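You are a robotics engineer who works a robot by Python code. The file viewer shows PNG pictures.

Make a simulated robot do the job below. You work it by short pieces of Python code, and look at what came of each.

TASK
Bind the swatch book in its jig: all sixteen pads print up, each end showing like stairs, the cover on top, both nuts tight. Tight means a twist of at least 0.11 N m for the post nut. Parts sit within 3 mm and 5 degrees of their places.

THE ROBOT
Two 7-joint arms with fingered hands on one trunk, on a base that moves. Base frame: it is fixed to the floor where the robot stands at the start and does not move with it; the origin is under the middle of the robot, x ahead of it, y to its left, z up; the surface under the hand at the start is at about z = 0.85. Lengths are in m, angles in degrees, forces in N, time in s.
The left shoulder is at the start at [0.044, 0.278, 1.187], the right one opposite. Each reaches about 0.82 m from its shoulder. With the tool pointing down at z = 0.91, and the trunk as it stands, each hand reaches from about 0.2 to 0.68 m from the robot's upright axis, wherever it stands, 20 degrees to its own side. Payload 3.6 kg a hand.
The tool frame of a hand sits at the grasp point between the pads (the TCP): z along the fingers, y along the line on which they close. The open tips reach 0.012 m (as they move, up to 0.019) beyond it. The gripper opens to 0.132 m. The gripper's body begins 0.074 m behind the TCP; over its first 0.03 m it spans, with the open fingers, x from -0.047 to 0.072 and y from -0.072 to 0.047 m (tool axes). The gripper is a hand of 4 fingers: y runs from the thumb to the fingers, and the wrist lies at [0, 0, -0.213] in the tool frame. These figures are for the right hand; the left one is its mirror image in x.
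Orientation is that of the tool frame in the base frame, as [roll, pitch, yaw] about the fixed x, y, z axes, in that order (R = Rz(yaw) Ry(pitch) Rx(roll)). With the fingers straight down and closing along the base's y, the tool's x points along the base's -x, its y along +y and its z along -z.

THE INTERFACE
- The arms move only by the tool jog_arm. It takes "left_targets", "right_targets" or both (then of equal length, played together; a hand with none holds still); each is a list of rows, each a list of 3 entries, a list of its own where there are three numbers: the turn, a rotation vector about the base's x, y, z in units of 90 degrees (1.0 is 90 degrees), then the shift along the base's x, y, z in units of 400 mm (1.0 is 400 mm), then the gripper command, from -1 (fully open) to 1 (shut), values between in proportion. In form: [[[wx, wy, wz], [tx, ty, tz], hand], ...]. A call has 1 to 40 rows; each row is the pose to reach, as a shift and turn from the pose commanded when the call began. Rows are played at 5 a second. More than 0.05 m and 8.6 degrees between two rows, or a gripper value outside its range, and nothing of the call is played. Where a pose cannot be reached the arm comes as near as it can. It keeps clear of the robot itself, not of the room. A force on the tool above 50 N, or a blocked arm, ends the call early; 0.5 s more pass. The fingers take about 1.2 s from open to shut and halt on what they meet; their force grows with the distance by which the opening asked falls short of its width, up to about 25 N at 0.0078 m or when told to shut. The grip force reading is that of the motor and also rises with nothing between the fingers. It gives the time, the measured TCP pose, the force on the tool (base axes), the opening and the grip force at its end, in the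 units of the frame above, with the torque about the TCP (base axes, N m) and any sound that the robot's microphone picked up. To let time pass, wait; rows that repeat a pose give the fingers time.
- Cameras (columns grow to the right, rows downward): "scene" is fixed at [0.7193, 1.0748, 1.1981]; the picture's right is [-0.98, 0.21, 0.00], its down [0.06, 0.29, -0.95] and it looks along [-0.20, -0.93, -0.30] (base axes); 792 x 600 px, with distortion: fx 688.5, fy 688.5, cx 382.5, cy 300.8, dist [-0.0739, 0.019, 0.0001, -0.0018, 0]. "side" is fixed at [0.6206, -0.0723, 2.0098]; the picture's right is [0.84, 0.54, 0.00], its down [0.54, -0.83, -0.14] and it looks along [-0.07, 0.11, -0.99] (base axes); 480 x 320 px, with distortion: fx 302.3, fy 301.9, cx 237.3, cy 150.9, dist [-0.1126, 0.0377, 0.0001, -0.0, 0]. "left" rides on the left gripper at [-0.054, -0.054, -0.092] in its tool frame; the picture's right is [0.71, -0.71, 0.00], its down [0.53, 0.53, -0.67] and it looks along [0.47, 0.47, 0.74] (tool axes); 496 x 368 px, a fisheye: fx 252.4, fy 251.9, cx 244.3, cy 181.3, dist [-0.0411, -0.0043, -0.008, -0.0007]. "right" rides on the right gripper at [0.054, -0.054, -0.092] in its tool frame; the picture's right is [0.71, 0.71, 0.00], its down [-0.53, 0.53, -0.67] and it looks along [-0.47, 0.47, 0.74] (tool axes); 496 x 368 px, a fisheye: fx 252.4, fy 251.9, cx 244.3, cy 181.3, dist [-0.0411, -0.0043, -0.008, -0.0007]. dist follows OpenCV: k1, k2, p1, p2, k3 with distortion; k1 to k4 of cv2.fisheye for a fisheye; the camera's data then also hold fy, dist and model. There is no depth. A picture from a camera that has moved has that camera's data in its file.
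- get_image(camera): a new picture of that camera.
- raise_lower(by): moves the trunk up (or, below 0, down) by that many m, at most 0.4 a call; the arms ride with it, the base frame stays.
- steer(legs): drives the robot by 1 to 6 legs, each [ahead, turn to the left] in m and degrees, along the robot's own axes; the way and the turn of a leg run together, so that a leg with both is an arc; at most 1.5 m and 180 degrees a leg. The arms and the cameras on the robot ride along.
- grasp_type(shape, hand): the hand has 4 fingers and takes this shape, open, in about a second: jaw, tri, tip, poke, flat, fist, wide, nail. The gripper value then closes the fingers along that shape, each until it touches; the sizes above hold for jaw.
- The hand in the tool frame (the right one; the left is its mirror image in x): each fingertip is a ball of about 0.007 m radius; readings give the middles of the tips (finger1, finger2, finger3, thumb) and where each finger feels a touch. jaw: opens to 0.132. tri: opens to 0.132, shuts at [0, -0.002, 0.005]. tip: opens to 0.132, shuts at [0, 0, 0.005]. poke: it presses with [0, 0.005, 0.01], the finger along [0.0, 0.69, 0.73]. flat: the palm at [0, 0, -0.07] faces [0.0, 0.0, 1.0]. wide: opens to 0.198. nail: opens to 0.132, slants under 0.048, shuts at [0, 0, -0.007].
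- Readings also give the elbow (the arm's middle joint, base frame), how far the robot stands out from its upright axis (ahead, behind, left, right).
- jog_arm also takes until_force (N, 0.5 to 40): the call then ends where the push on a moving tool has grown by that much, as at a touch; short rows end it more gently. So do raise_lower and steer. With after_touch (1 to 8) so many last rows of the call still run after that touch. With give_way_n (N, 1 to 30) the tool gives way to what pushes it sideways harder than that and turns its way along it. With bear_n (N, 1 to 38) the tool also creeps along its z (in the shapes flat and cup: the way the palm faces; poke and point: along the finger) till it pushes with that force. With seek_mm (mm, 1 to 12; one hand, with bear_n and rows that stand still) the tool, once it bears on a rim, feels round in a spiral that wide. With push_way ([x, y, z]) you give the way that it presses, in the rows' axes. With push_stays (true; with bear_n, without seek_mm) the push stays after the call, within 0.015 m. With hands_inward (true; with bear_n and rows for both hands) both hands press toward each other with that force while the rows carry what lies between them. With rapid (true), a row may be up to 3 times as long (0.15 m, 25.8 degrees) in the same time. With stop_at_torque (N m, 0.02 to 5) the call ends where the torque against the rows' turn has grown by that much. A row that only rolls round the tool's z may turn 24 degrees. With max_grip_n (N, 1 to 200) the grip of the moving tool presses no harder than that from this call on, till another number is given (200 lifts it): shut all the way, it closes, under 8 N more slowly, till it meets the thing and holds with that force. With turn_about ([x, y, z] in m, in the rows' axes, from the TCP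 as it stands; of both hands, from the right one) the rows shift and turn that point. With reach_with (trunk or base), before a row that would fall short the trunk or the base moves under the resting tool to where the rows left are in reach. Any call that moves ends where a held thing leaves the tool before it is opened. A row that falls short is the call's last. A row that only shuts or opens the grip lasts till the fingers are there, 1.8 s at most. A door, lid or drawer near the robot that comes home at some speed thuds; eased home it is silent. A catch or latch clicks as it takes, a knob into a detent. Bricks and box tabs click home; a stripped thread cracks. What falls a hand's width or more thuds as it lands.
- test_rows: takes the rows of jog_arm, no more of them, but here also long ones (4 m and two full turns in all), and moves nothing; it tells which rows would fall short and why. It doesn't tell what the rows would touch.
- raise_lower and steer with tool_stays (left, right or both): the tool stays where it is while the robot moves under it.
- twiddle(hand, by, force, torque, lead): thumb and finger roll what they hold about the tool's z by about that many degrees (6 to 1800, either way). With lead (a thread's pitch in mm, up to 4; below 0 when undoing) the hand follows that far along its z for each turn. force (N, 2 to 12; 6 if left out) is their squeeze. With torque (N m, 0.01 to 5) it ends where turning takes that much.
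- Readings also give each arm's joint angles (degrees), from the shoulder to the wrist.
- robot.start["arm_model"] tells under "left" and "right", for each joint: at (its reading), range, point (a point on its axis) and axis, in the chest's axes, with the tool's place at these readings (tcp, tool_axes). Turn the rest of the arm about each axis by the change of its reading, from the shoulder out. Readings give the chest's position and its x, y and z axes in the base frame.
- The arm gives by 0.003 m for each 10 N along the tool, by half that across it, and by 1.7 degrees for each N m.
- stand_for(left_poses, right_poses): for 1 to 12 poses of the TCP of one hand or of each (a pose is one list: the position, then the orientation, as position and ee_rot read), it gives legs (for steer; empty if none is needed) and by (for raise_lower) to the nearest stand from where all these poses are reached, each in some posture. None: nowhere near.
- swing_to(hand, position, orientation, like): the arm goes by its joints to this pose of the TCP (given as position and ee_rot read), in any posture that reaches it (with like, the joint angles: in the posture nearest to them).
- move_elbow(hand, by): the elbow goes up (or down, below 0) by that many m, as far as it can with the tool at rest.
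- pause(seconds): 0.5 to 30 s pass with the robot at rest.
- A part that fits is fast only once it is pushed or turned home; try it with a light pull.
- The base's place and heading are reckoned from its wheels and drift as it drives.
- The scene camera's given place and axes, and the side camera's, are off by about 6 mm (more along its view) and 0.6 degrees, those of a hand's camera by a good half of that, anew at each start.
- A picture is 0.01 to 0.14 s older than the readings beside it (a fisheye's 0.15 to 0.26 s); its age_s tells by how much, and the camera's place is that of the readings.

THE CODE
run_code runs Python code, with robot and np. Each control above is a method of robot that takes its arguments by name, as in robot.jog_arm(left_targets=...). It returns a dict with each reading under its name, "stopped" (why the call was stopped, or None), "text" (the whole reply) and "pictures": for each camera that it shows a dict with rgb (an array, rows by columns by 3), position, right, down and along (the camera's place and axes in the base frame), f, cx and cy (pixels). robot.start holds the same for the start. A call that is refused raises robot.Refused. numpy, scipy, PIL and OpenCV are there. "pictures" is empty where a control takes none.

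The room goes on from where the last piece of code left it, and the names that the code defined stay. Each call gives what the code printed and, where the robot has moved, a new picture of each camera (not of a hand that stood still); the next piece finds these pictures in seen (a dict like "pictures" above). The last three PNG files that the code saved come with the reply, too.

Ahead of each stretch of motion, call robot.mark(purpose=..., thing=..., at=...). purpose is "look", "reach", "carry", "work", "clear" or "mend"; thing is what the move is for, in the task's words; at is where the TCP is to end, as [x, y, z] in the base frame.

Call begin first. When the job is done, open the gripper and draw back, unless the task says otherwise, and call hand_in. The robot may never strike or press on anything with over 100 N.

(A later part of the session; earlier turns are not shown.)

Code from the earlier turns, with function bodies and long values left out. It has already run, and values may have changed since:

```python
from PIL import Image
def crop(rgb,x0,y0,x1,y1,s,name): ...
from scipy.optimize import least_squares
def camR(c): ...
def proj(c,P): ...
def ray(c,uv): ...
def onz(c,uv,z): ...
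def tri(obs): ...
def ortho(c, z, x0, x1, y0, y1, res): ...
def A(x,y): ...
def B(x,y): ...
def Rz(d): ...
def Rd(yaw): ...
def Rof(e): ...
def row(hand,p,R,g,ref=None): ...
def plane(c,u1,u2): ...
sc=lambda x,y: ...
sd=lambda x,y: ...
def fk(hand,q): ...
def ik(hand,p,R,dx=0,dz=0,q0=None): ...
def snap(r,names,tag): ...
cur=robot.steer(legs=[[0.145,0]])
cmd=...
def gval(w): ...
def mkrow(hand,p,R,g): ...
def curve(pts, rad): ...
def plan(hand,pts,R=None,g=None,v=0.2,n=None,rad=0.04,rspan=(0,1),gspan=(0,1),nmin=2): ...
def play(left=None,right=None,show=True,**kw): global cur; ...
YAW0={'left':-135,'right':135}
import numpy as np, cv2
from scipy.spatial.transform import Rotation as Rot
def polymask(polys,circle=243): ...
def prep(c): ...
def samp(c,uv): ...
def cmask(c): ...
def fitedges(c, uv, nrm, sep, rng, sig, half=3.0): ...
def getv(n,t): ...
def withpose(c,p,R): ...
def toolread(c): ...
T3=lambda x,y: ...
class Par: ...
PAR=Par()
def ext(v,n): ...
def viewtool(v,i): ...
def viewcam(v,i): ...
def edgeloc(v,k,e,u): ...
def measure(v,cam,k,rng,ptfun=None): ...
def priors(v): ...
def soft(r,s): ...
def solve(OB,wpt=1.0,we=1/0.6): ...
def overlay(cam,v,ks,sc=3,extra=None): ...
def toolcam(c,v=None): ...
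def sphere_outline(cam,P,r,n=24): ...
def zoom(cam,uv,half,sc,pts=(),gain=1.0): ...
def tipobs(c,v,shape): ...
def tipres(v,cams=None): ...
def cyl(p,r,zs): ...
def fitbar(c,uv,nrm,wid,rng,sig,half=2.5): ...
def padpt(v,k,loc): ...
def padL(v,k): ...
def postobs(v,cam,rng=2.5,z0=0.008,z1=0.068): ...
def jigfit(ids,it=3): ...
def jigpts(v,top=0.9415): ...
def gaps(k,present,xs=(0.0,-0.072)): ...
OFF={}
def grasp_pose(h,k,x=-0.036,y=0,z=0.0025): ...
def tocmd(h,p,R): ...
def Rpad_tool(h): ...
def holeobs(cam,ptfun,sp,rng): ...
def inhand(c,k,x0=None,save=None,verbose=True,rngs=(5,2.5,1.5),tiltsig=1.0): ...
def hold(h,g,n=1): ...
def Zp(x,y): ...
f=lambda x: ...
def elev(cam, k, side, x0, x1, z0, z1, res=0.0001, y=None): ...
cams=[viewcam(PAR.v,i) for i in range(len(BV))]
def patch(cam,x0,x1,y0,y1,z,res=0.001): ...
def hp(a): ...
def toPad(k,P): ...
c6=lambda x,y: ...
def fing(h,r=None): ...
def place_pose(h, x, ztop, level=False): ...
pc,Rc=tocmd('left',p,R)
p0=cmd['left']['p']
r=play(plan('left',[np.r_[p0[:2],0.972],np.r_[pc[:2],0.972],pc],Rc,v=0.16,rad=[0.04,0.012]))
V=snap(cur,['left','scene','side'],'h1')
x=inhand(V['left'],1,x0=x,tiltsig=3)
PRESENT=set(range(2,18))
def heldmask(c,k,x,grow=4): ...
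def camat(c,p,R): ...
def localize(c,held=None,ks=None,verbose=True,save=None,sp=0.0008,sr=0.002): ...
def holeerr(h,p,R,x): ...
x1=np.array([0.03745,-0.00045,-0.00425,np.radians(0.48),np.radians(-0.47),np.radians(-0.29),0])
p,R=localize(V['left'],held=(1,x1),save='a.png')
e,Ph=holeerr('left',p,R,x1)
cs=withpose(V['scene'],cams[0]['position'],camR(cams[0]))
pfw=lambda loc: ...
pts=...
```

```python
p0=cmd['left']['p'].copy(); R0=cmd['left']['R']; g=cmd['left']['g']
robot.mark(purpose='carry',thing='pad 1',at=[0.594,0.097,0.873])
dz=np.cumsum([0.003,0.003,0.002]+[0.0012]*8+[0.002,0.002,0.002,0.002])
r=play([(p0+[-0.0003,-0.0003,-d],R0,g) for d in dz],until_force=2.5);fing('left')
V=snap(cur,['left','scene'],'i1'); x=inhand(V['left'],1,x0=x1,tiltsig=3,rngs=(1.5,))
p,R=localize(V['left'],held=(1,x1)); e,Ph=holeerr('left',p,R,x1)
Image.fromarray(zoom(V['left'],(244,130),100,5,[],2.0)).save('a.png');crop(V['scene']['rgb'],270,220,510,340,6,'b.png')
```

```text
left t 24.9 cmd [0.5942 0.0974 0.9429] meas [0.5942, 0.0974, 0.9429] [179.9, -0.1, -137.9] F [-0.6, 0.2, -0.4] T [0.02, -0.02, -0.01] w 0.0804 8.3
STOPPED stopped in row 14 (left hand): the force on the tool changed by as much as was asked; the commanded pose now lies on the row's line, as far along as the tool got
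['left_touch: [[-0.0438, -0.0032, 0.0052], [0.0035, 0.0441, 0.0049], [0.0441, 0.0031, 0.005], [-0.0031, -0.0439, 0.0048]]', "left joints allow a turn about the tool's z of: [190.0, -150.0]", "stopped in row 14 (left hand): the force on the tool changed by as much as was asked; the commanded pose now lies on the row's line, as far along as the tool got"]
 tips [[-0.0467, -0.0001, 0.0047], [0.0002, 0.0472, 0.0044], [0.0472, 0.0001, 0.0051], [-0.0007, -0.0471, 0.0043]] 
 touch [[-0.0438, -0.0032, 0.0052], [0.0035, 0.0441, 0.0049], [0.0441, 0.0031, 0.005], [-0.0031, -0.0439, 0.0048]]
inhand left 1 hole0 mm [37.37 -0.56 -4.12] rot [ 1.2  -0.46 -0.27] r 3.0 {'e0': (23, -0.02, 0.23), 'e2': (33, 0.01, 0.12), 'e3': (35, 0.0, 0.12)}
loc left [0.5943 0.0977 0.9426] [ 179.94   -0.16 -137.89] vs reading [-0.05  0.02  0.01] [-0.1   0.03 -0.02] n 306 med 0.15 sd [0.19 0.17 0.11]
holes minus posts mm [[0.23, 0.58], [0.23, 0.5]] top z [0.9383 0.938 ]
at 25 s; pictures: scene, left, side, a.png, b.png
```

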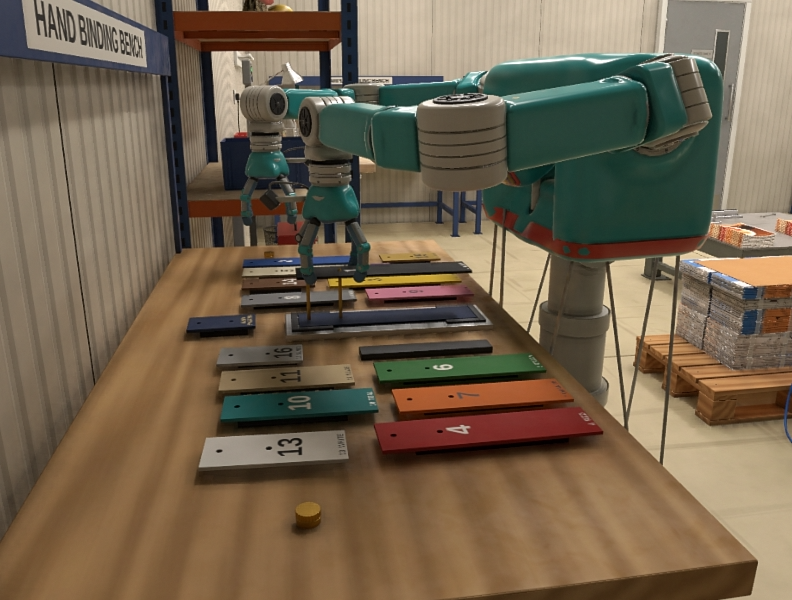

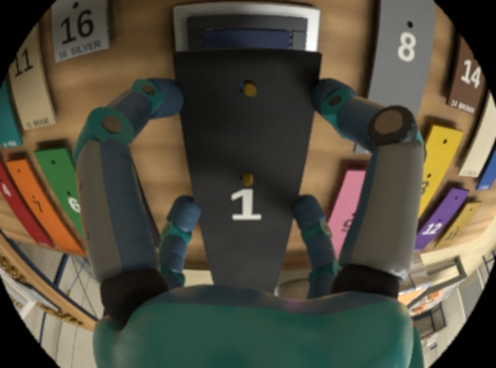

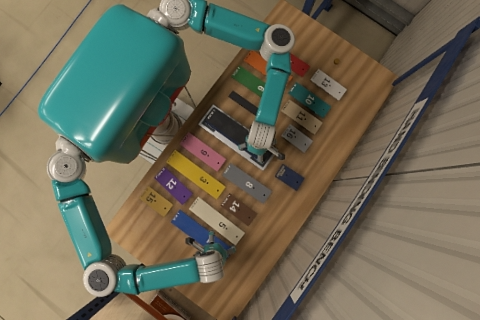

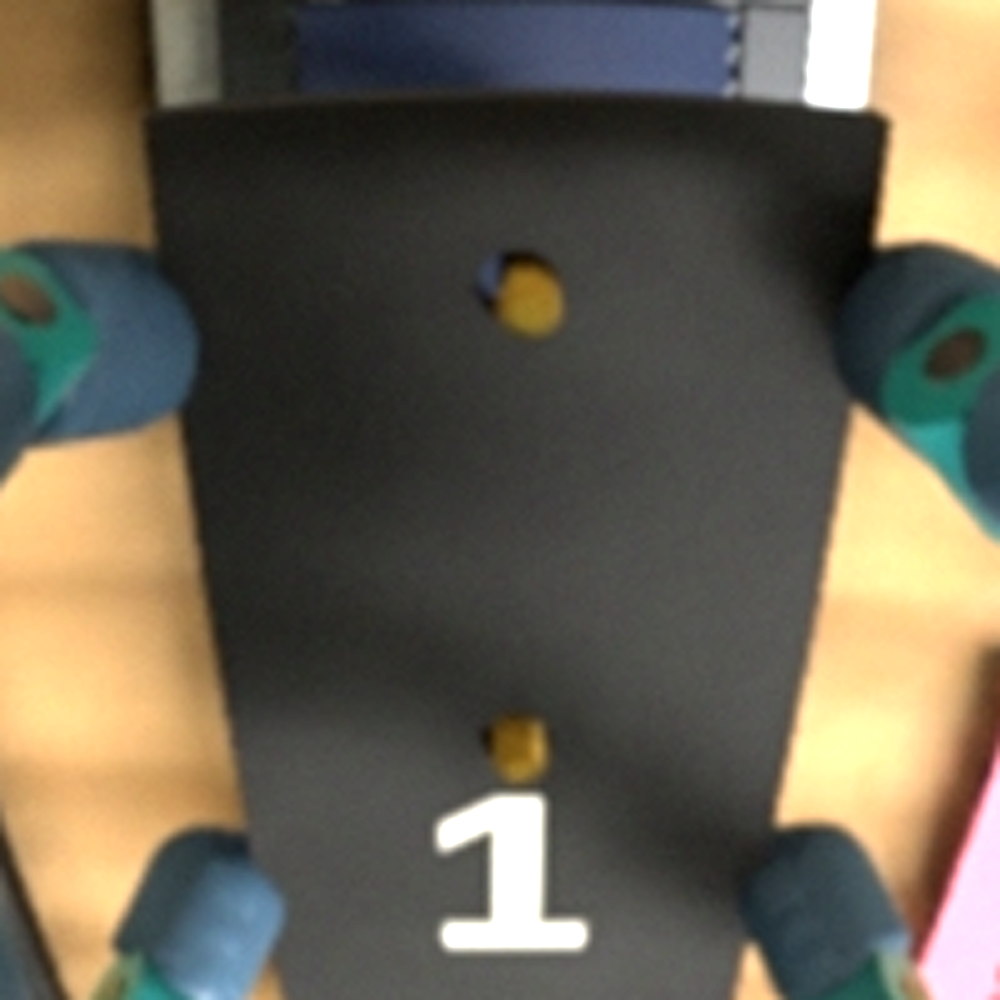

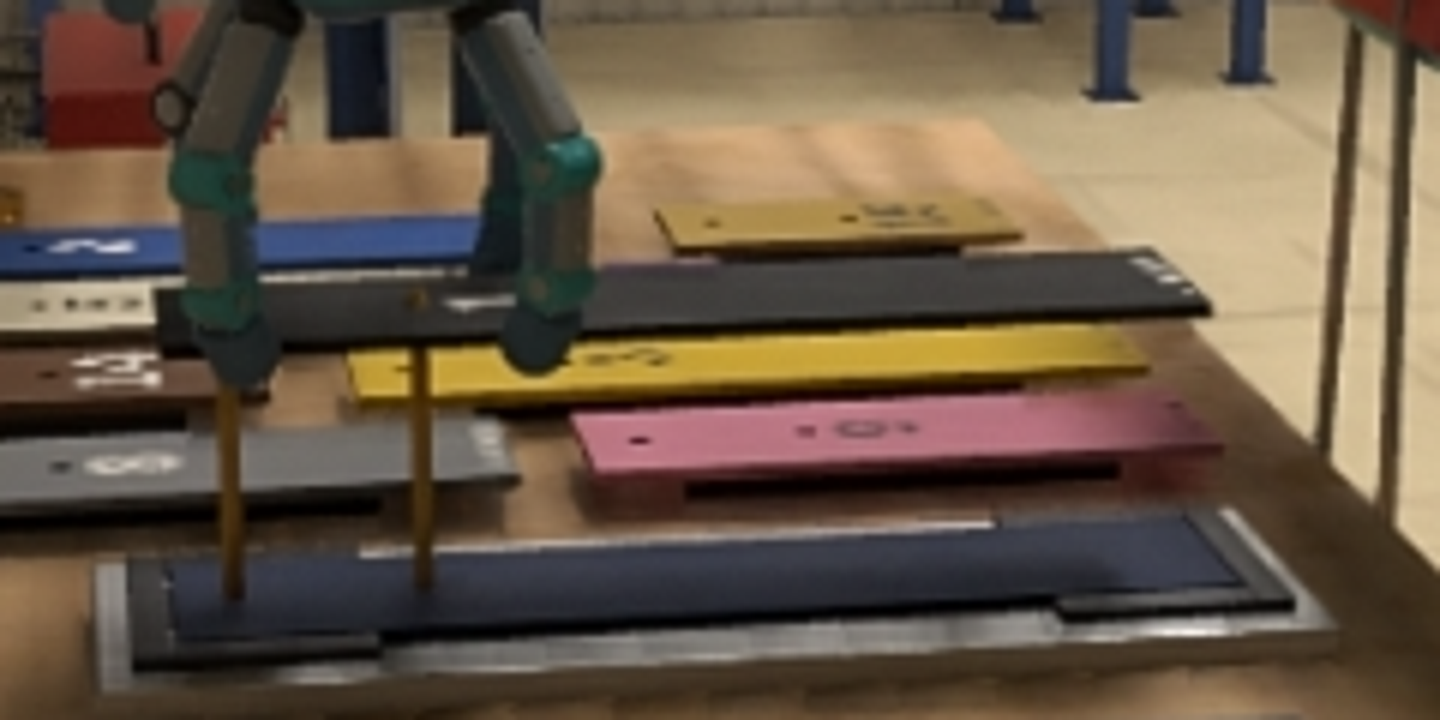

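```python
cam=camat(V['left'],p,R)
Z5=lambda x,y:[144+(x+.5)/5-.5,30+(y+.5)/5-.5]
print('tips seen',onz(cam,[Z5(531,301),Z5(520,757)],0.9425),padpt(PAR.v,0,[[0,0,0],[-0.0482,0,0]]))
p0=cmd['left']['p'].copy(); R0=cmd['left']['R']; g=cmd['left']['g']
zs=[0.9415,0.939]+list(np.arange(0.935,0.882,-0.0048))+[0.880,0.8785,0.8775]
r=play([(np.r_[p0[0]-0.0002,p0[1]-0.0009,z],R0,g) for z in zs],until_force=4);fing('left')
V=snap(cur,['left','scene'],'d1'); x=inhand(V['left'],1,x0=x1,tiltsig=3,rngs=(1.5,))
p,R=localize(V['left'],held=(1,x1)); e,Ph=holeerr('left',p,R,x1)
Image.fromarray(zoom(V['left'],(244,150),150,3,[],2.0)).save('a.png');crop(V['scene']['rgb'],270,240,510,360,6,'b.png')
```

```text
tips seen [[0.6319 0.0943 0.9425]
 [0.5848 0.0972 0.9425]] [[0.6314 0.0947 0.8632]
 [0.5833 0.0975 0.8632]]
left t 28.8 cmd [0.594  0.0965 0.8775] meas [0.5941, 0.0974, 0.877] [180.0, 0.0, -137.8] F [0.8, -0.4, -0.6] T [0.01, -0.06, 0.02] w 0.0804 8.1
['left_touch: [[-0.0436, -0.0021, 0.0045], [0.0029, 0.0434, 0.0056], [0.0432, 0.0023, 0.0049], [-0.0032, -0.0444, 0.005]]', "left joints allow a turn about the tool's z of: [190.0, -160.0]"]
 tips [[-0.0467, -0.0001, 0.0047], [0.0002, 0.0472, 0.0044], [0.0472, 0.0001, 0.0051], [-0.0007, -0.0471, 0.0043]] 
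 touch [[-0.0436, -0.0021, 0.0045], [0.0029, 0.0434, 0.0056], [0.0432, 0.0023, 0.0049], [-0.0032, -0.0444, 0.005]]
inhand left 1 hole0 mm [37.67 -0.29 -3.91] rot [-0.02 -0.91 -0.26] r 3.25 {'e0': (22, 0.02, 0.25), 'e2': (31, -0.05, 0.23), 'e3': (36, 0.01, 0.16), 'h0': (9, 0.01, 1.0)}
loc left [0.5938 0.0968 0.8769] [ 179.9    -0.12 -137.84] vs reading [-0.61 -0.12  0.12] [-0.03  0.17 -0.06] n 256 med 0.21 sd [0.2  0.17 0.1 ]
holes minus posts mm [[-0.22, -0.24], [-0.22, -0.37]] top z [0.8725 0.8722]
at 29 s; pictures: scene, left, side, a.png, b.png
```

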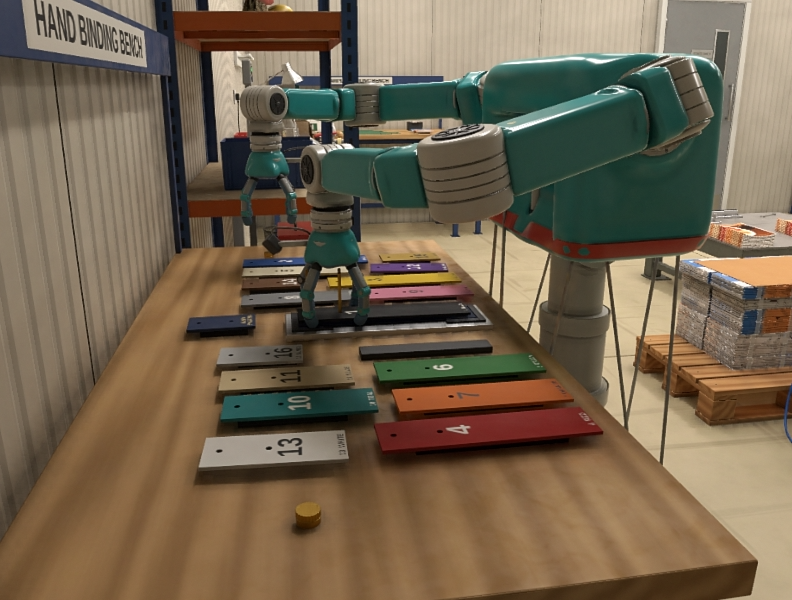

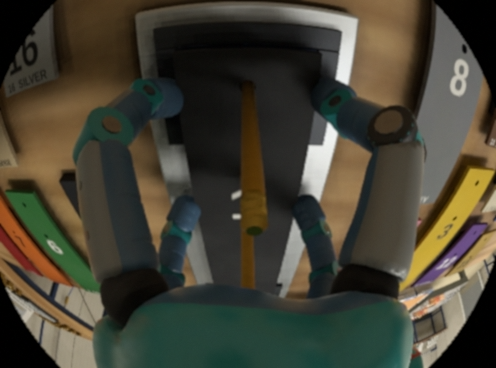

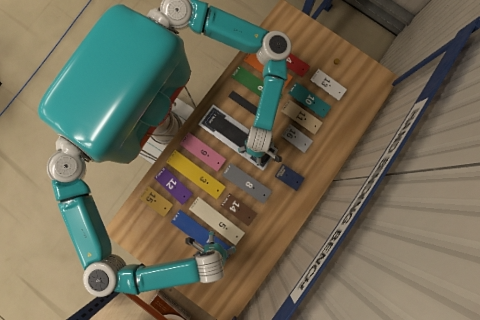

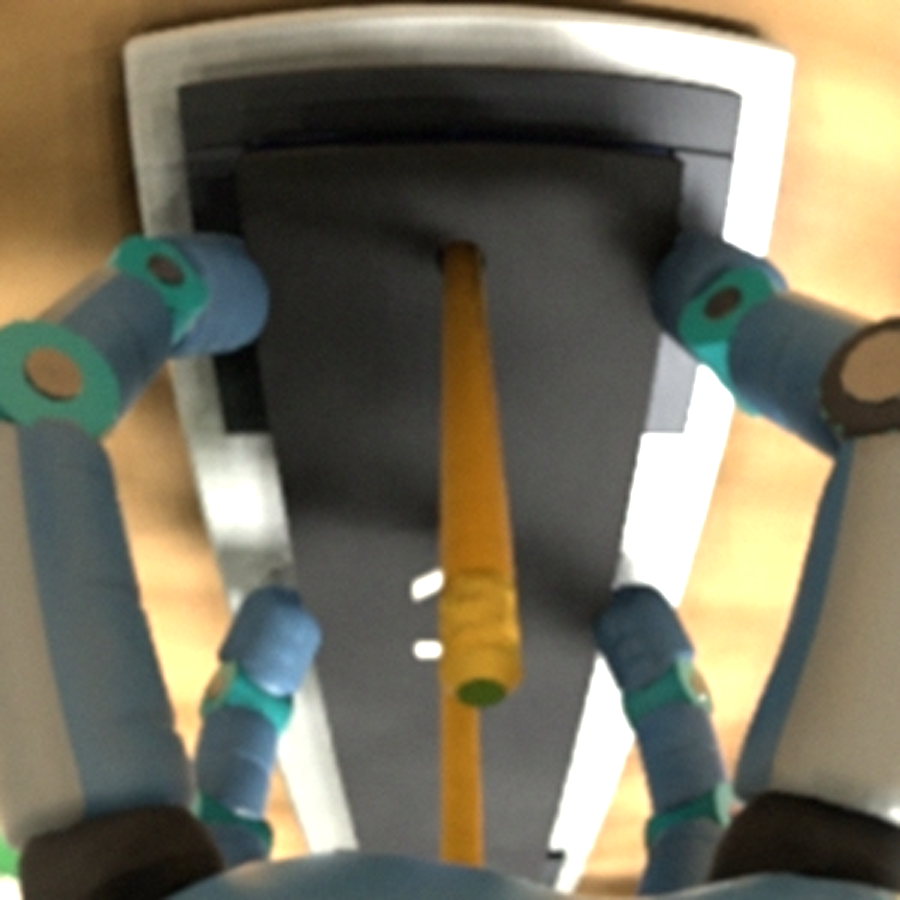

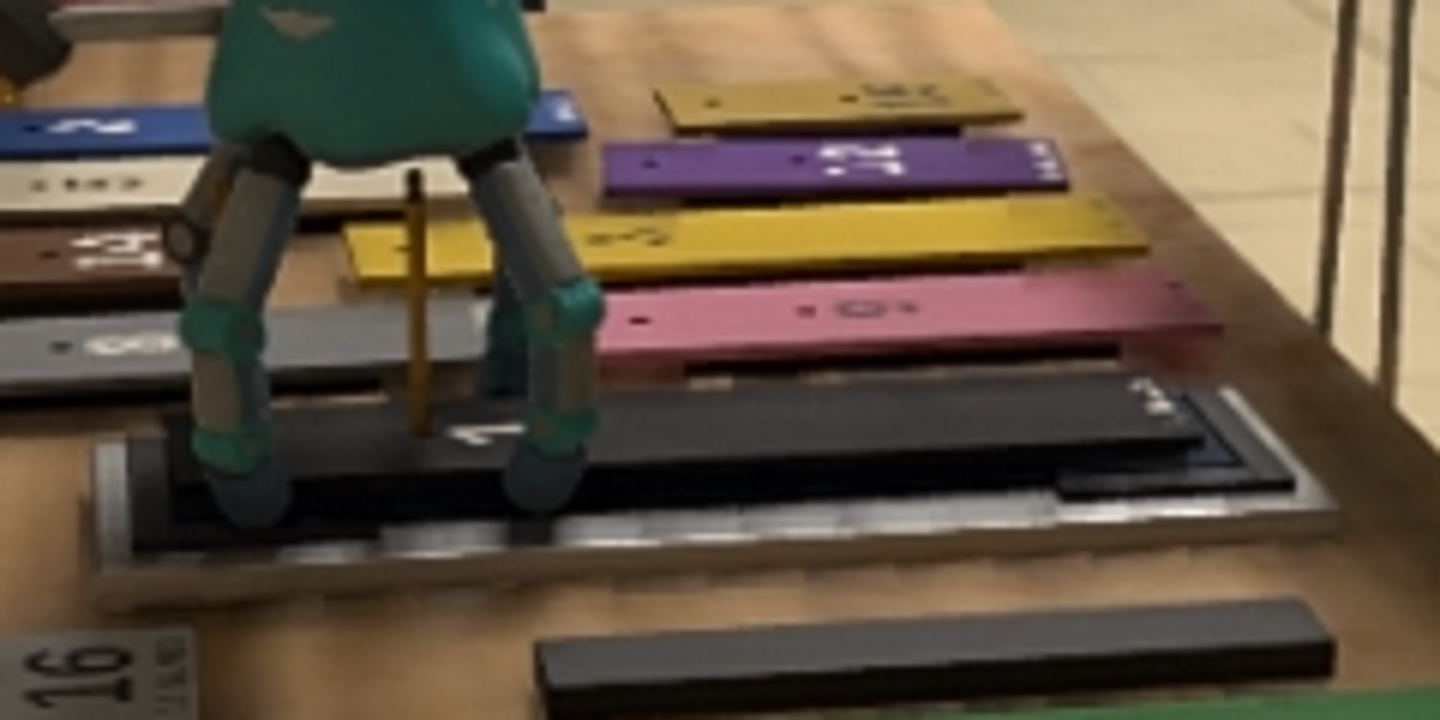

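```python
cam=camat(V['left'],p,R); d=ray(cam,[94+(482.5)/3-.5,(691.5)/3-.5])[0]
print('tip0',onz(cam,[94+(482.5)/3-.5,(691.5)/3-.5],0.9425),d)
OFF['left']=(p-cmd['left']['p'],Rot.from_matrix(R@cmd['left']['R'].T).as_rotvec()); print(OFF['left'])
robot.mark(purpose='clear',thing='pad 1',at=[0.594,0.097,0.965])
r=play(hold('left',gval(0.100),2));fing('left')
ZG=0.0044
pl,Rl=tocmd('left',*grasp_pose('left',4,z=ZG+0.03)); p0=cmd['left']['p']
pr,Rr=tocmd('right',*grasp_pose('right',2,y=-0.0012,z=ZG+0.016)); Rr=Rz(-0.7)@Rr
robot.mark(purpose='reach',thing='pad 2 (right hand); the left hand rises off the posts and goes over pad 4',at=[float(a) for a in pr])
r=play(plan('left',[np.r_[p0[:2],0.985],np.r_[pl[:2],0.95],pl],Rl,v=0.22,rad=[0.025,0.05],rspan=(0.4,1)),plan('right',[pr],Rr,gval(0.096),n=12))
fing('left');fing('right')
V=snap(cur,['right','left','scene'],'pre2')
x=inhand(V['right'],2,x0=np.array([0.036,0.0012,-ZG-0.016,0,0,0.012]),save='a.png'); p,R=localize(V['right'],save='b.png')
crop(V['scene']['rgb'],270,240,510,360,6,'c.png')
```

```text
tip0 [[0.6319 0.094  0.9425]] [-0.7997 -0.0013 -0.6004]
(array([-0.0002,  0.0003, -0.0006]), array([-0.0003,  0.0003,  0.0011]))
left t 30.4 cmd [0.594  0.0965 0.8775] meas [0.594, 0.0974, 0.877] [179.9, -0.2, -137.9] F [-1.2, 0.3, -0.6] T [0.03, 0.03, 0.01] w 0.0985 0.0
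['left_mean force: [0.07, -0.09, -0.21]', 'right_mean force: [-0.15, -0.11, -0.24]', "left joints allow a turn about the tool's z of: [190.0, -160.0]"]
 tips [[-0.0563, -0.0001, 0.0046], [0.0001, 0.0565, 0.006], [0.0576, 0.0001, 0.006], [0.0001, -0.0572, 0.0055]] 
 touch None
left t 34.2 cmd [0.5486 0.4762 0.8976] meas [0.5473, 0.477, 0.8967] [179.8, -0.1, -137.8] F [-0.1, 0.3, 0.0] T [-0.01, 0.0, 0.0] w 0.0985 0.1
right t 34.2 cmd [ 0.6729 -0.2904  0.8824] meas [0.6719, -0.2897, 0.8833] [-180.0, 0.1, 130.6] F [0.2, 0.3, 0.2] T [0.0, -0.01, -0.04] w 0.0964 0.1
["left joints allow a turn about the tool's z of: [150.0, -190.0]", "right joints allow a turn about the tool's z of: [170.0, -170.0]"]
 tips [[-0.0563, -0.0001, 0.0046], [0.0001, 0.0565, 0.006], [0.0576, 0.0001, 0.006], [0.0001, -0.0572, 0.0055]] 
 touch None
 tips [[0.0547, 0.0002, 0.0051], [0.0, 0.0547, 0.0051], [-0.0548, 0.0004, 0.0046], [-0.0002, -0.0544, 0.0044]] 
 touch None
inhand right 2 hole0 mm [ 38.36   1.89 -20.37] rot [ 0.17 -0.01  0.94] r 3.03 {'e0': (20, -0.06, 0.12), 'e2': (47, -0.02, 0.11), 'e3': (50, 0.02, 0.1), 'h0': (20, -0.02, 0.16), 'h1': (20, 0.03, 0.27)}
loc right [ 0.671  -0.2908  0.8828] [-179.93    0.09  130.45] vs reading [-0.78 -0.32 -0.37] [-0.03  0.03 -0.08] n 217 med 0.1 sd [0.28 0.06 0.13]
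at 34 s; pictures: scene, right, left, side, a.png, b.png, c.png
```

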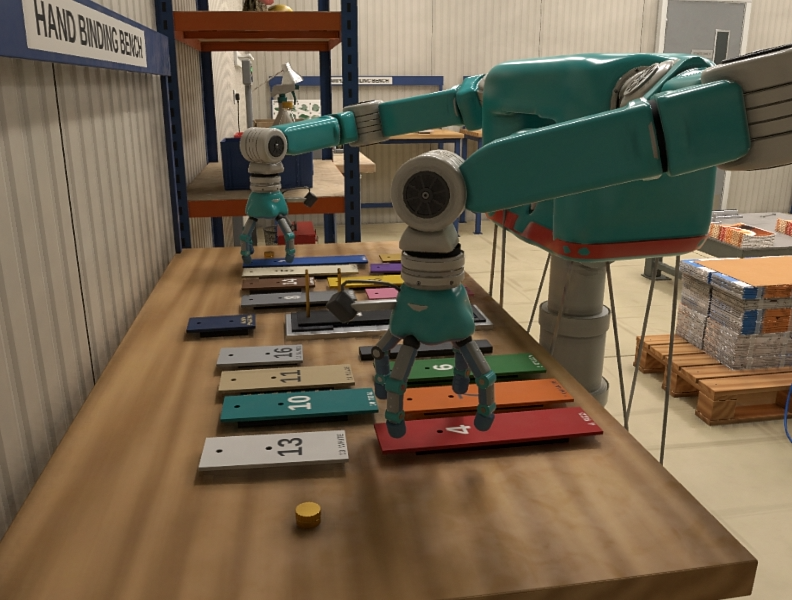

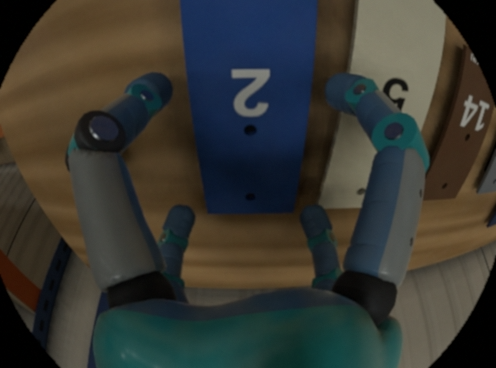

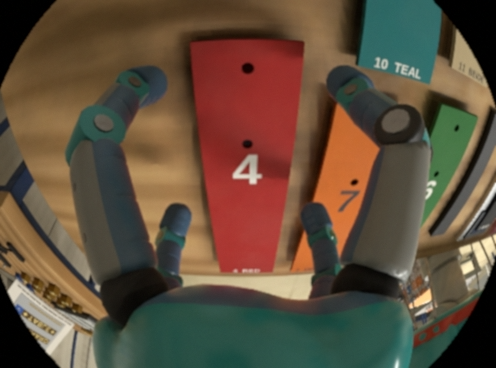

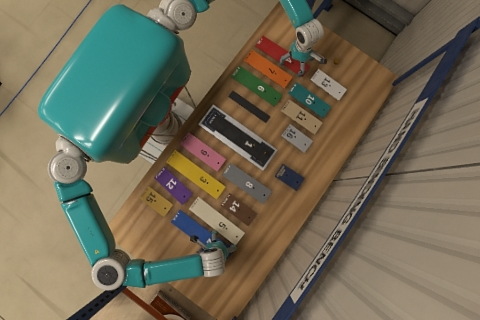

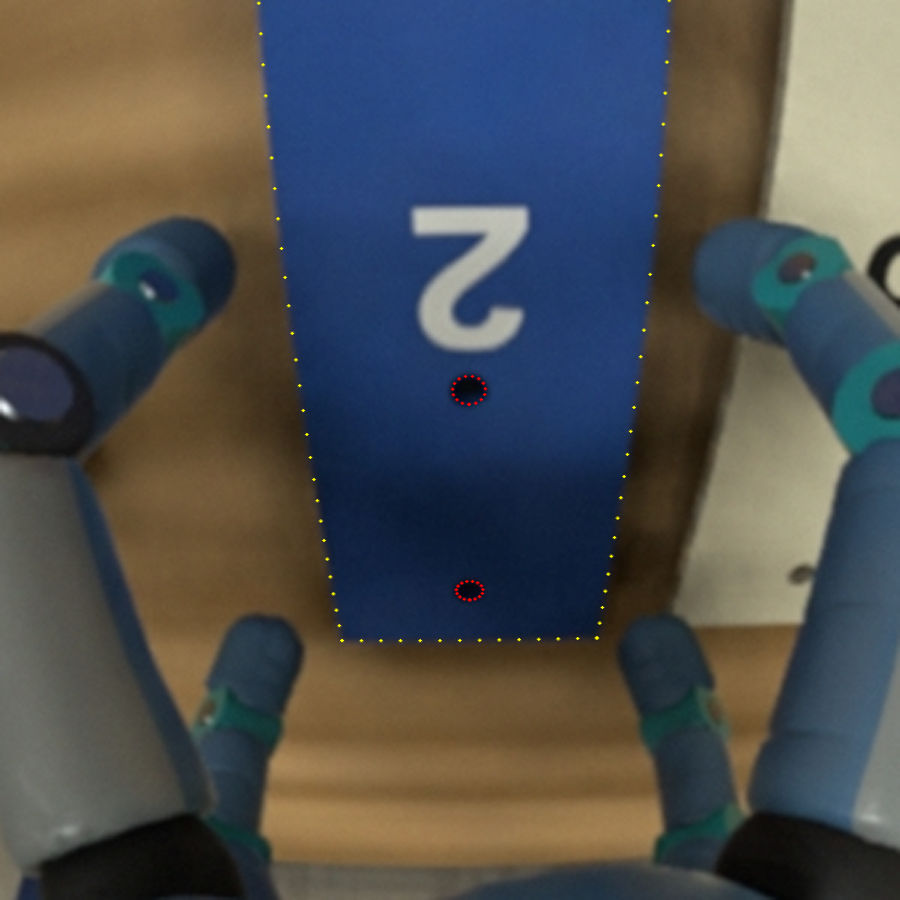

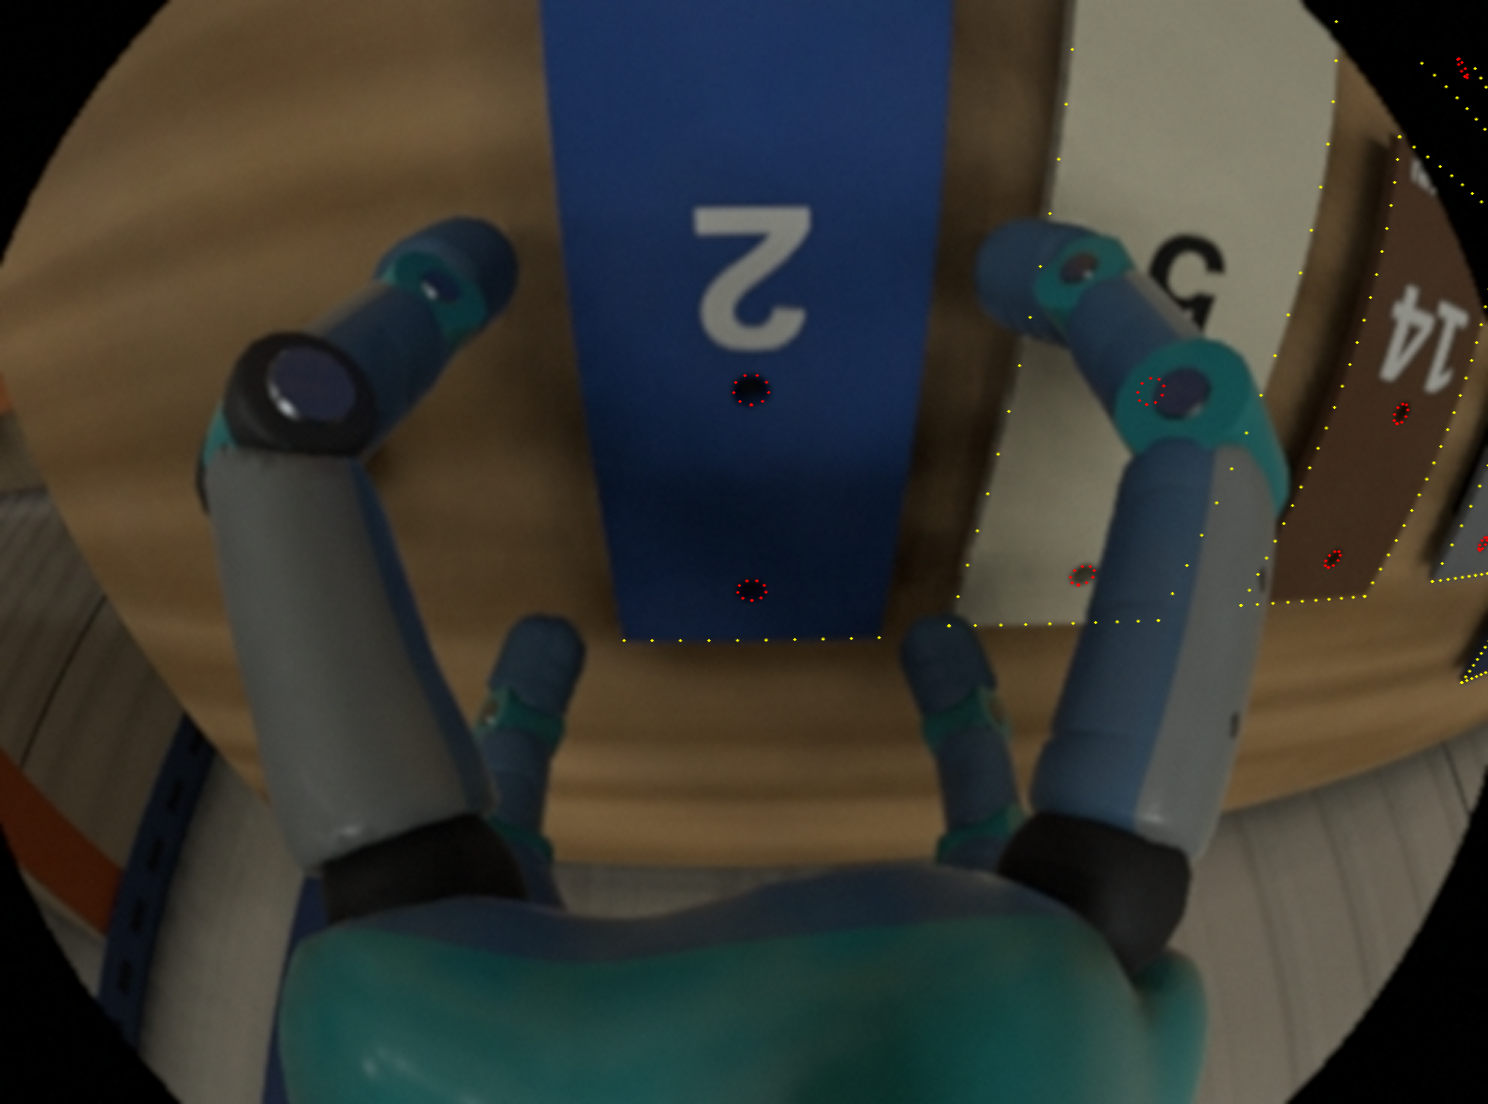

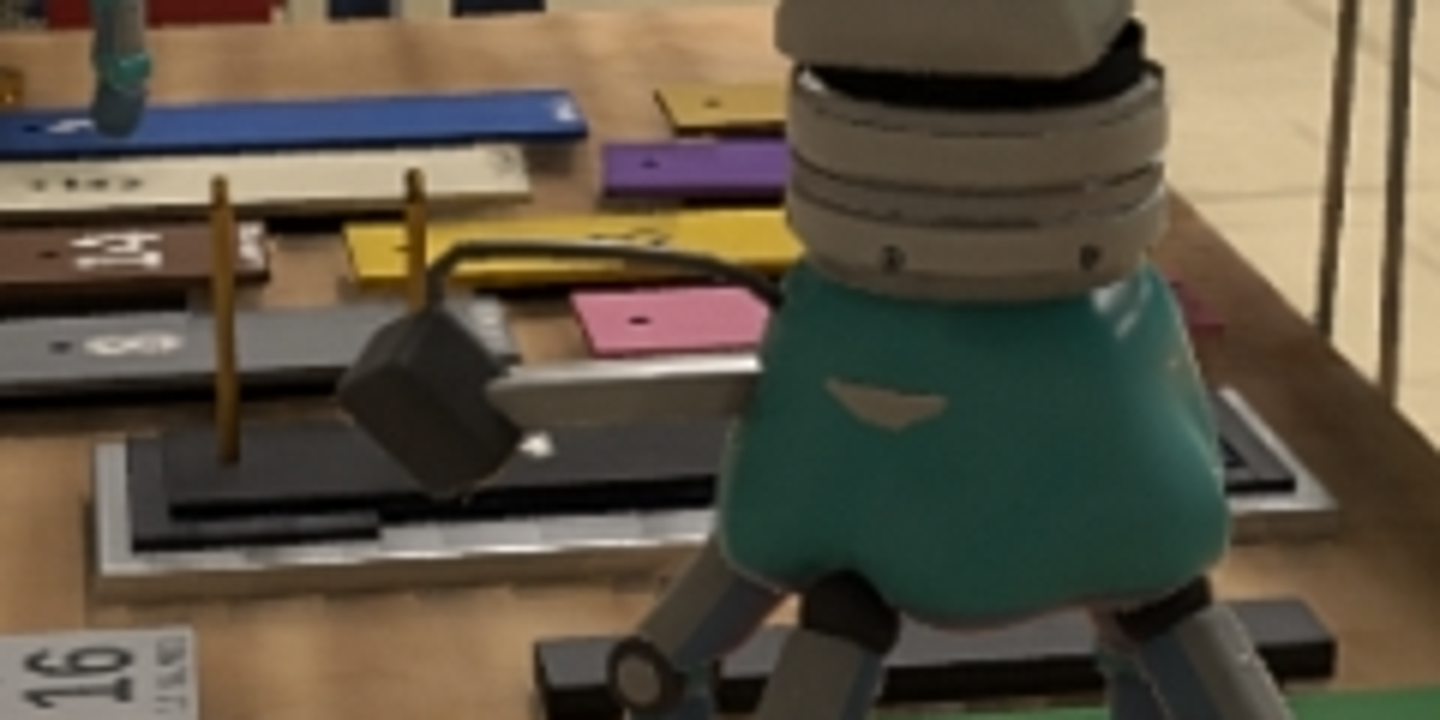

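```python
PAR.v['pad',0]=np.array([0.6316,0.0943,np.radians(-3.35)]); PRESENT.discard(1)
def nudge(h,x,xt):
    # base-frame shift and turn that bring the seen pad pose x to xt
    R=cmd[h]['R']@Rpad_tool(h); dy=np.degrees(x[5]-xt[5])
    d=x[:3]-Rz(dy)@xt[:3]; d[2]=(x[2]+x[0]*x[4]*0.5)-xt[2]
    return cmd[h]['p']+R@d,Rz(dy)@cmd[h]['R']
pr,Rr=nudge('right',x,np.array([0.037,0.0016,-0.0043,0,0,np.radians(0.85)])); print(pr-cmd['right']['p'])
robot.mark(purpose='reach',thing='pad 2',at=[float(a) for a in pr])
p0=cmd['right']['p']
r=play(right=plan('right',[np.r_[pr[:2],p0[2]-0.004],pr],Rr,n=5,rad=0.004));fing('right')
V=snap(cur,['right'],'g2')
x=inhand(V['right'],2,x0=np.array([0.037,0.0016,-0.0043,0,0,0.015]),save='a.png'); p,R=localize(V['right'])
```

```text
[ 0.0014  0.0002 -0.0161]
right t 35.5 cmd [ 0.6743 -0.2902  0.8664] meas [0.675, -0.29, 0.8666] [-180.0, 0.1, 130.6] F [-0.3, -1.2, 0.0] T [0.01, 0.01, 0.0] w 0.0964 0.1
["right joints allow a turn about the tool's z of: [170.0, -170.0]"]
 tips [[0.0547, 0.0002, 0.0051], [0.0, 0.0547, 0.0051], [-0.0548, 0.0004, 0.0046], [-0.0002, -0.0544, 0.0044]] 
 touch None
inhand right 2 hole0 mm [35.39  1.71 -5.36] rot [ 0.2  -0.01  0.96] r 3.11 {'e0': (21, 0.04, 0.14), 'e2': (39, -0.01, 0.13), 'e3': (40, 0.01, 0.09), 'h0': (20, -0.0, 0.17), 'h1': (20, -0.01, 0.14)}
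loc right [ 0.6742 -0.2909  0.8678] [-179.91    0.02  130.44] vs reading [-0.76 -1.25  1.31] [ 0.05  0.04 -0.13] n 193 med 0.11 sd [0.28 0.06 0.12]
at 36 s; pictures: scene, right, side, a.png
```

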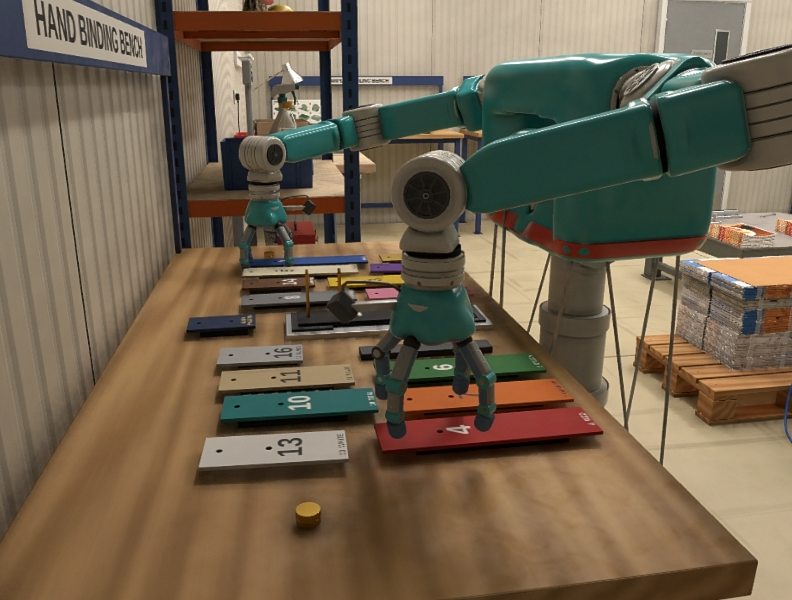

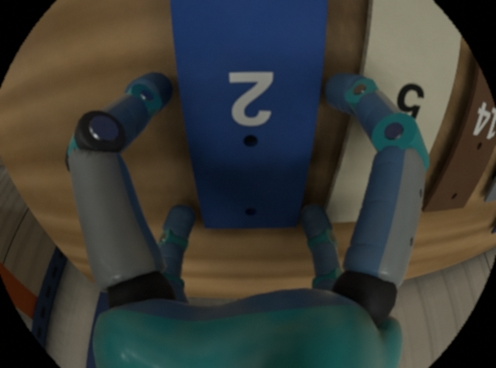

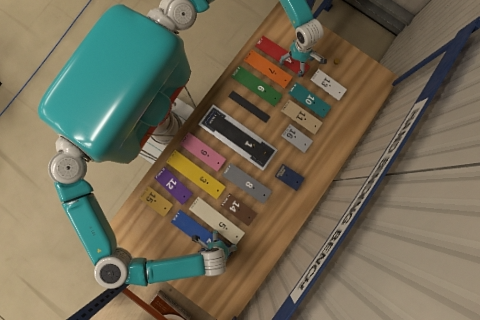

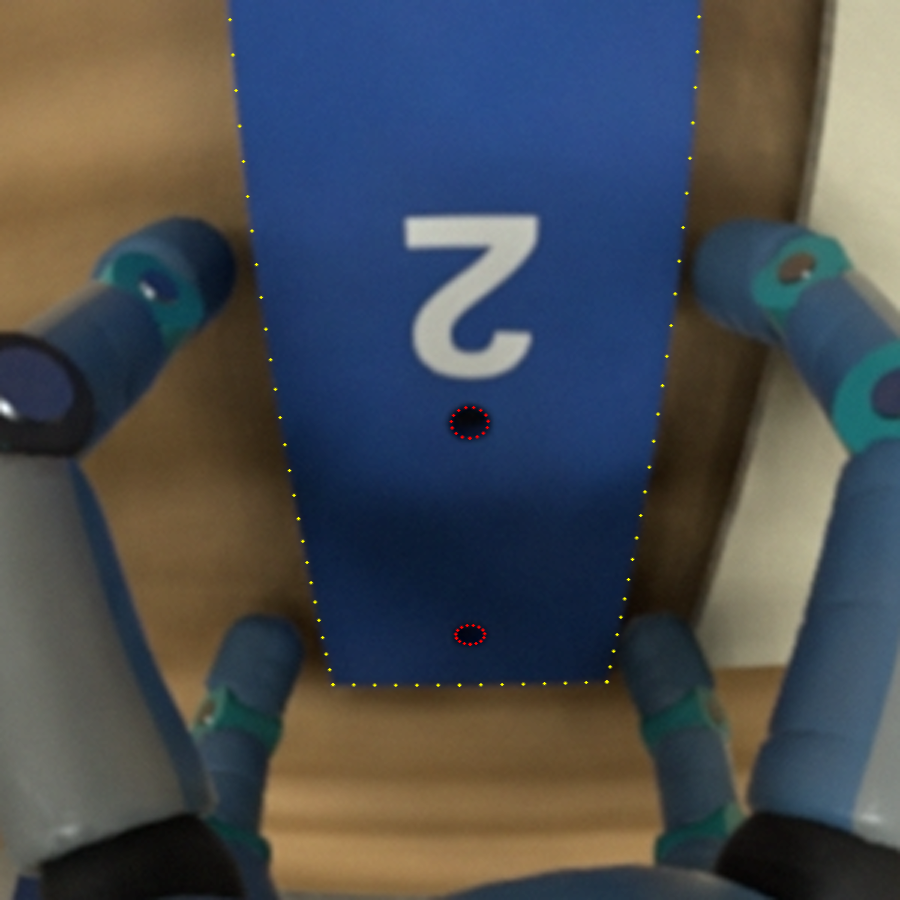

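```python
def close(h,dp=(0,0,0),R=None):
    c=cmd[h]; p=c['p']+dp; R=c['R'] if R is None else R
    L=([(p,R,c['g'])] if np.linalg.norm(dp)>0 else [])+[(p,R,gval(0.086)),(p,R,gval(0.0765)),(p,R,gval(0.0765))]
    r=play(**{h:L},max_grip_n=7.5); fing(h); return r
r=close('right',[0,0,-0.0009])
V=snap(cur,['right'],'c2')
x=inhand(V['right'],2,x0=np.array([0.0355,0.0005,-0.0045,0,0,0.005]),save='a.png',tiltsig=2); p,R=localize(V['right'],ks=PRESENT-{2})
```

```text
right t 36.8 cmd [ 0.6743 -0.2902  0.8655] meas [0.675, -0.2907, 0.8672] [-180.0, 0.1, 130.6] F [0.1, -0.2, -0.1] T [0.01, -0.01, -0.02] w 0.0823 7.5
['left_mean force: [0.1, 0.19, -0.09]', 'right_mean force: [-0.23, 0.06, 0.15]', 'right_touch: [[0.0439, -0.0027, 0.0046], [-0.0038, 0.0451, 0.0054], [-0.0441, 0.0024, 0.0049], [0.0032, -0.0463, 0.0047]]', "right joints allow a turn about the tool's z of: [170.0, -170.0]"]
 tips [[0.0457, -0.0001, 0.0048], [0.0007, 0.0469, 0.0045], [-0.0472, -0.0003, 0.0047], [-0.0004, -0.0493, 0.0043]] 
 touch [[0.0439, -0.0027, 0.0046], [-0.0038, 0.0451, 0.0054], [-0.0441, 0.0024, 0.0049], [0.0032, -0.0463, 0.0047]]
inhand right 2 hole0 mm [35.03 -0.15 -3.86] rot [0.26 0.03 0.55] r 3.08 {'e0': (22, -0.0, 0.09), 'e2': (40, -0.02, 0.18), 'e3': (38, 0.02, 0.1), 'h0': (20, -0.12, 0.23), 'h1': (20, 0.09, 0.21)}
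loc right [ 0.6745 -0.2915  0.8663] [-179.93    0.13  130.51] vs reading [-0.68 -0.84 -0.73] [ 0.02  0.02 -0.04] n 95 med 0.21 sd [0.48 0.19 0.37]
at 37 s; pictures: scene, right, side, a.png
```

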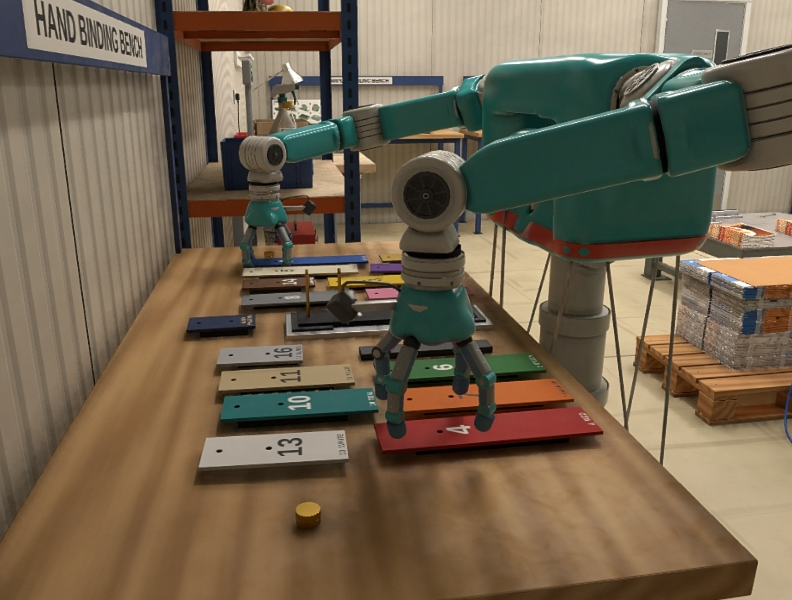

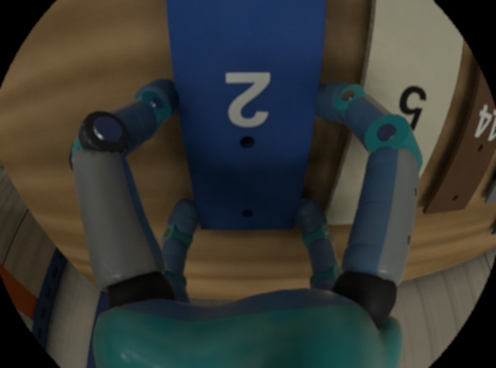

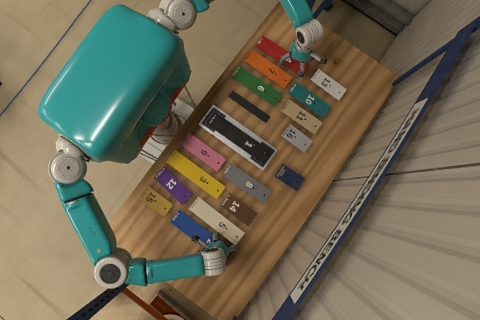

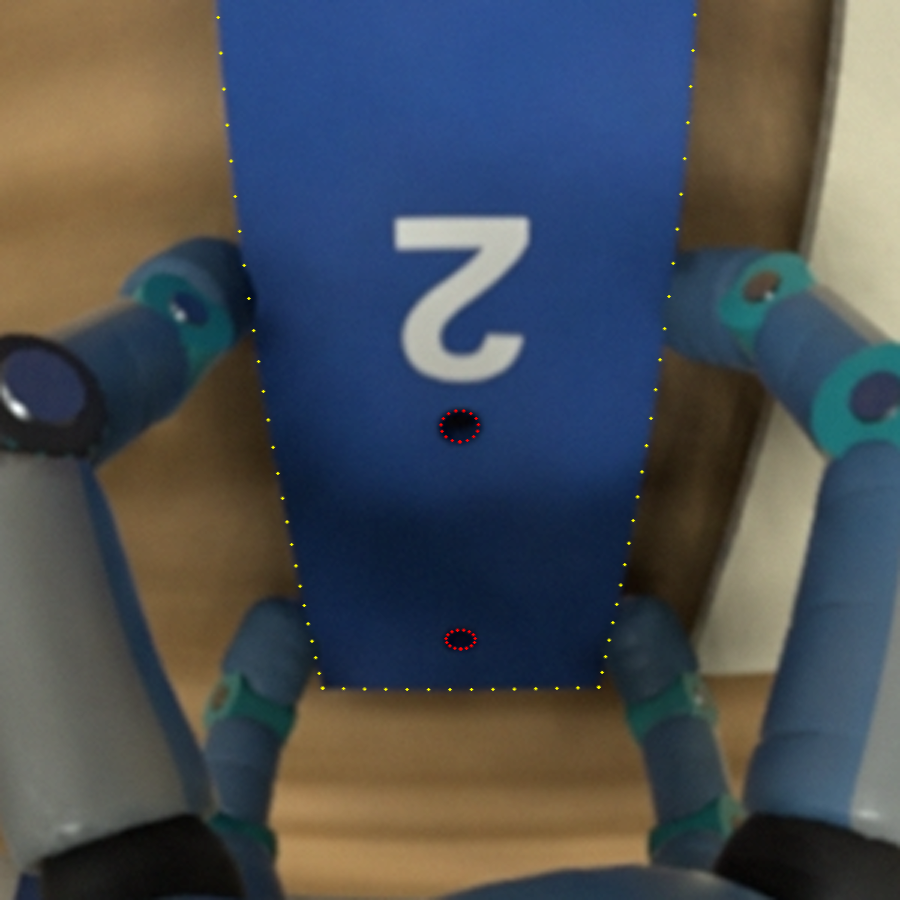

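```python
XH={'left':x1,'right':x.copy()}
def setoff(h,p,R): OFF[h]=(p-cmd[h]['p'],Rot.from_matrix(R@cmd[h]['R'].T).as_rotvec())
def carry(h,k,ztop=0.9545,other=None):
    p,R=place_pose(h,XH[h],ztop); pc,Rc=tocmd(h,p,R); p0=cmd[h]['p']
    robot.mark(purpose='carry',thing='pad %d'%k if k<17 else 'cover',at=[float(a) for a in pc])
    d=np.linalg.norm(pc[:2]-p0[:2])
    L=plan(h,[np.r_[p0[:2],0.974],np.r_[pc[:2],0.974],pc],Rc,v=0.22,rad=[min(0.07,d*0.3),0.014],rspan=(0.2,0.85))
    r=play(**{h:L},**(other or {})); fing(h); return r
def lookhover(h,k,tag):
    global V
    V=snap(cur,[h,'scene'],tag+str(k)); x=inhand(V[h],k,x0=XH[h],tiltsig=1,rngs=(1.5,))
    p,R=localize(V[h],held=(k,XH[h])); e,Ph=holeerr(h,p,R,XH[h])
    cs=withpose(V['scene'],cams[0]['position'],camR(cams[0])); xx=XH[h]
    pfw=lambda loc:p+(np.atleast_2d(loc)@Rot.from_rotvec(xx[3:6]).as_matrix().T+xx[:3])@Rpad_tool(h).T@R.T
    pts=[(pfw(edgeloc(PAR.v,k,e_,np.linspace(0,1,6 if e_<2 else 30))),(255,255,0)) for e_ in range(4)]+[(Ph,(255,0,0))]+jigpts(PAR.v,0.9425)[:3]
    Image.fromarray(zoom(cs,(385,285),100,7,pts,1.4)[400:1100]).save('b.png')
    return p,R,e,x
OFF['right']=(np.array([0.0,-0.0007,0.001]),np.radians([-0.05,0.05,-0.15]))
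r=carry('right',2); PRESENT.discard(2)
p,R,e,x=lookhover('right',2,'h')
Image.fromarray(overlay(camat(V['right'],p,R),PAR.v,list(PRESENT))).save('a.png')
```

```text
right t 40.8 cmd [0.5967 0.0975 0.9574] meas [0.5996, 0.0971, 0.9582] [180.0, 0.0, 131.3] F [0.1, 1.3, -0.3] T [-0.01, -0.07, 0.01] w 0.0817 7.4
['right_touch: [[0.0434, -0.0029, 0.0054], [-0.0029, 0.0442, 0.0052], [-0.0437, 0.0036, 0.0052], [0.0031, -0.0459, 0.0058]]', "right joints allow a turn about the tool's z of: [140.0, -200.0]"]
 tips [[0.0457, -0.0001, 0.0048], [0.0007, 0.0469, 0.0045], [-0.0472, -0.0003, 0.0047], [-0.0004, -0.0493, 0.0043]] 
 touch [[0.0434, -0.0029, 0.0054], [-0.0029, 0.0442, 0.0052], [-0.0437, 0.0036, 0.0052], [0.0031, -0.0459, 0.0058]]
inhand right 2 hole0 mm [35.58 -0.14 -3.99] rot [-0.05 -0.34  0.65] r 3.25 {'e0': (21, 0.08, 0.16), 'e2': (38, -0.03, 0.12), 'e3': (38, 0.02, 0.09), 'h0': (17, -0.14, 1.12), 'h1': (20, 0.1, 0.55)}
loc right [0.5958 0.0984 0.9581] [179.89  -0.04 131.45] vs reading [-2.53  1.31 -0.3 ] [ 0.12 -0.03  0.13] n 272 med 0.26 sd [0.22 0.23 0.14]
holes minus posts mm [[-0.81, 1.74], [-0.83, 1.44]] top z [0.9543 0.9543]
at 41 s; pictures: scene, right, side, b.png, a.png
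```

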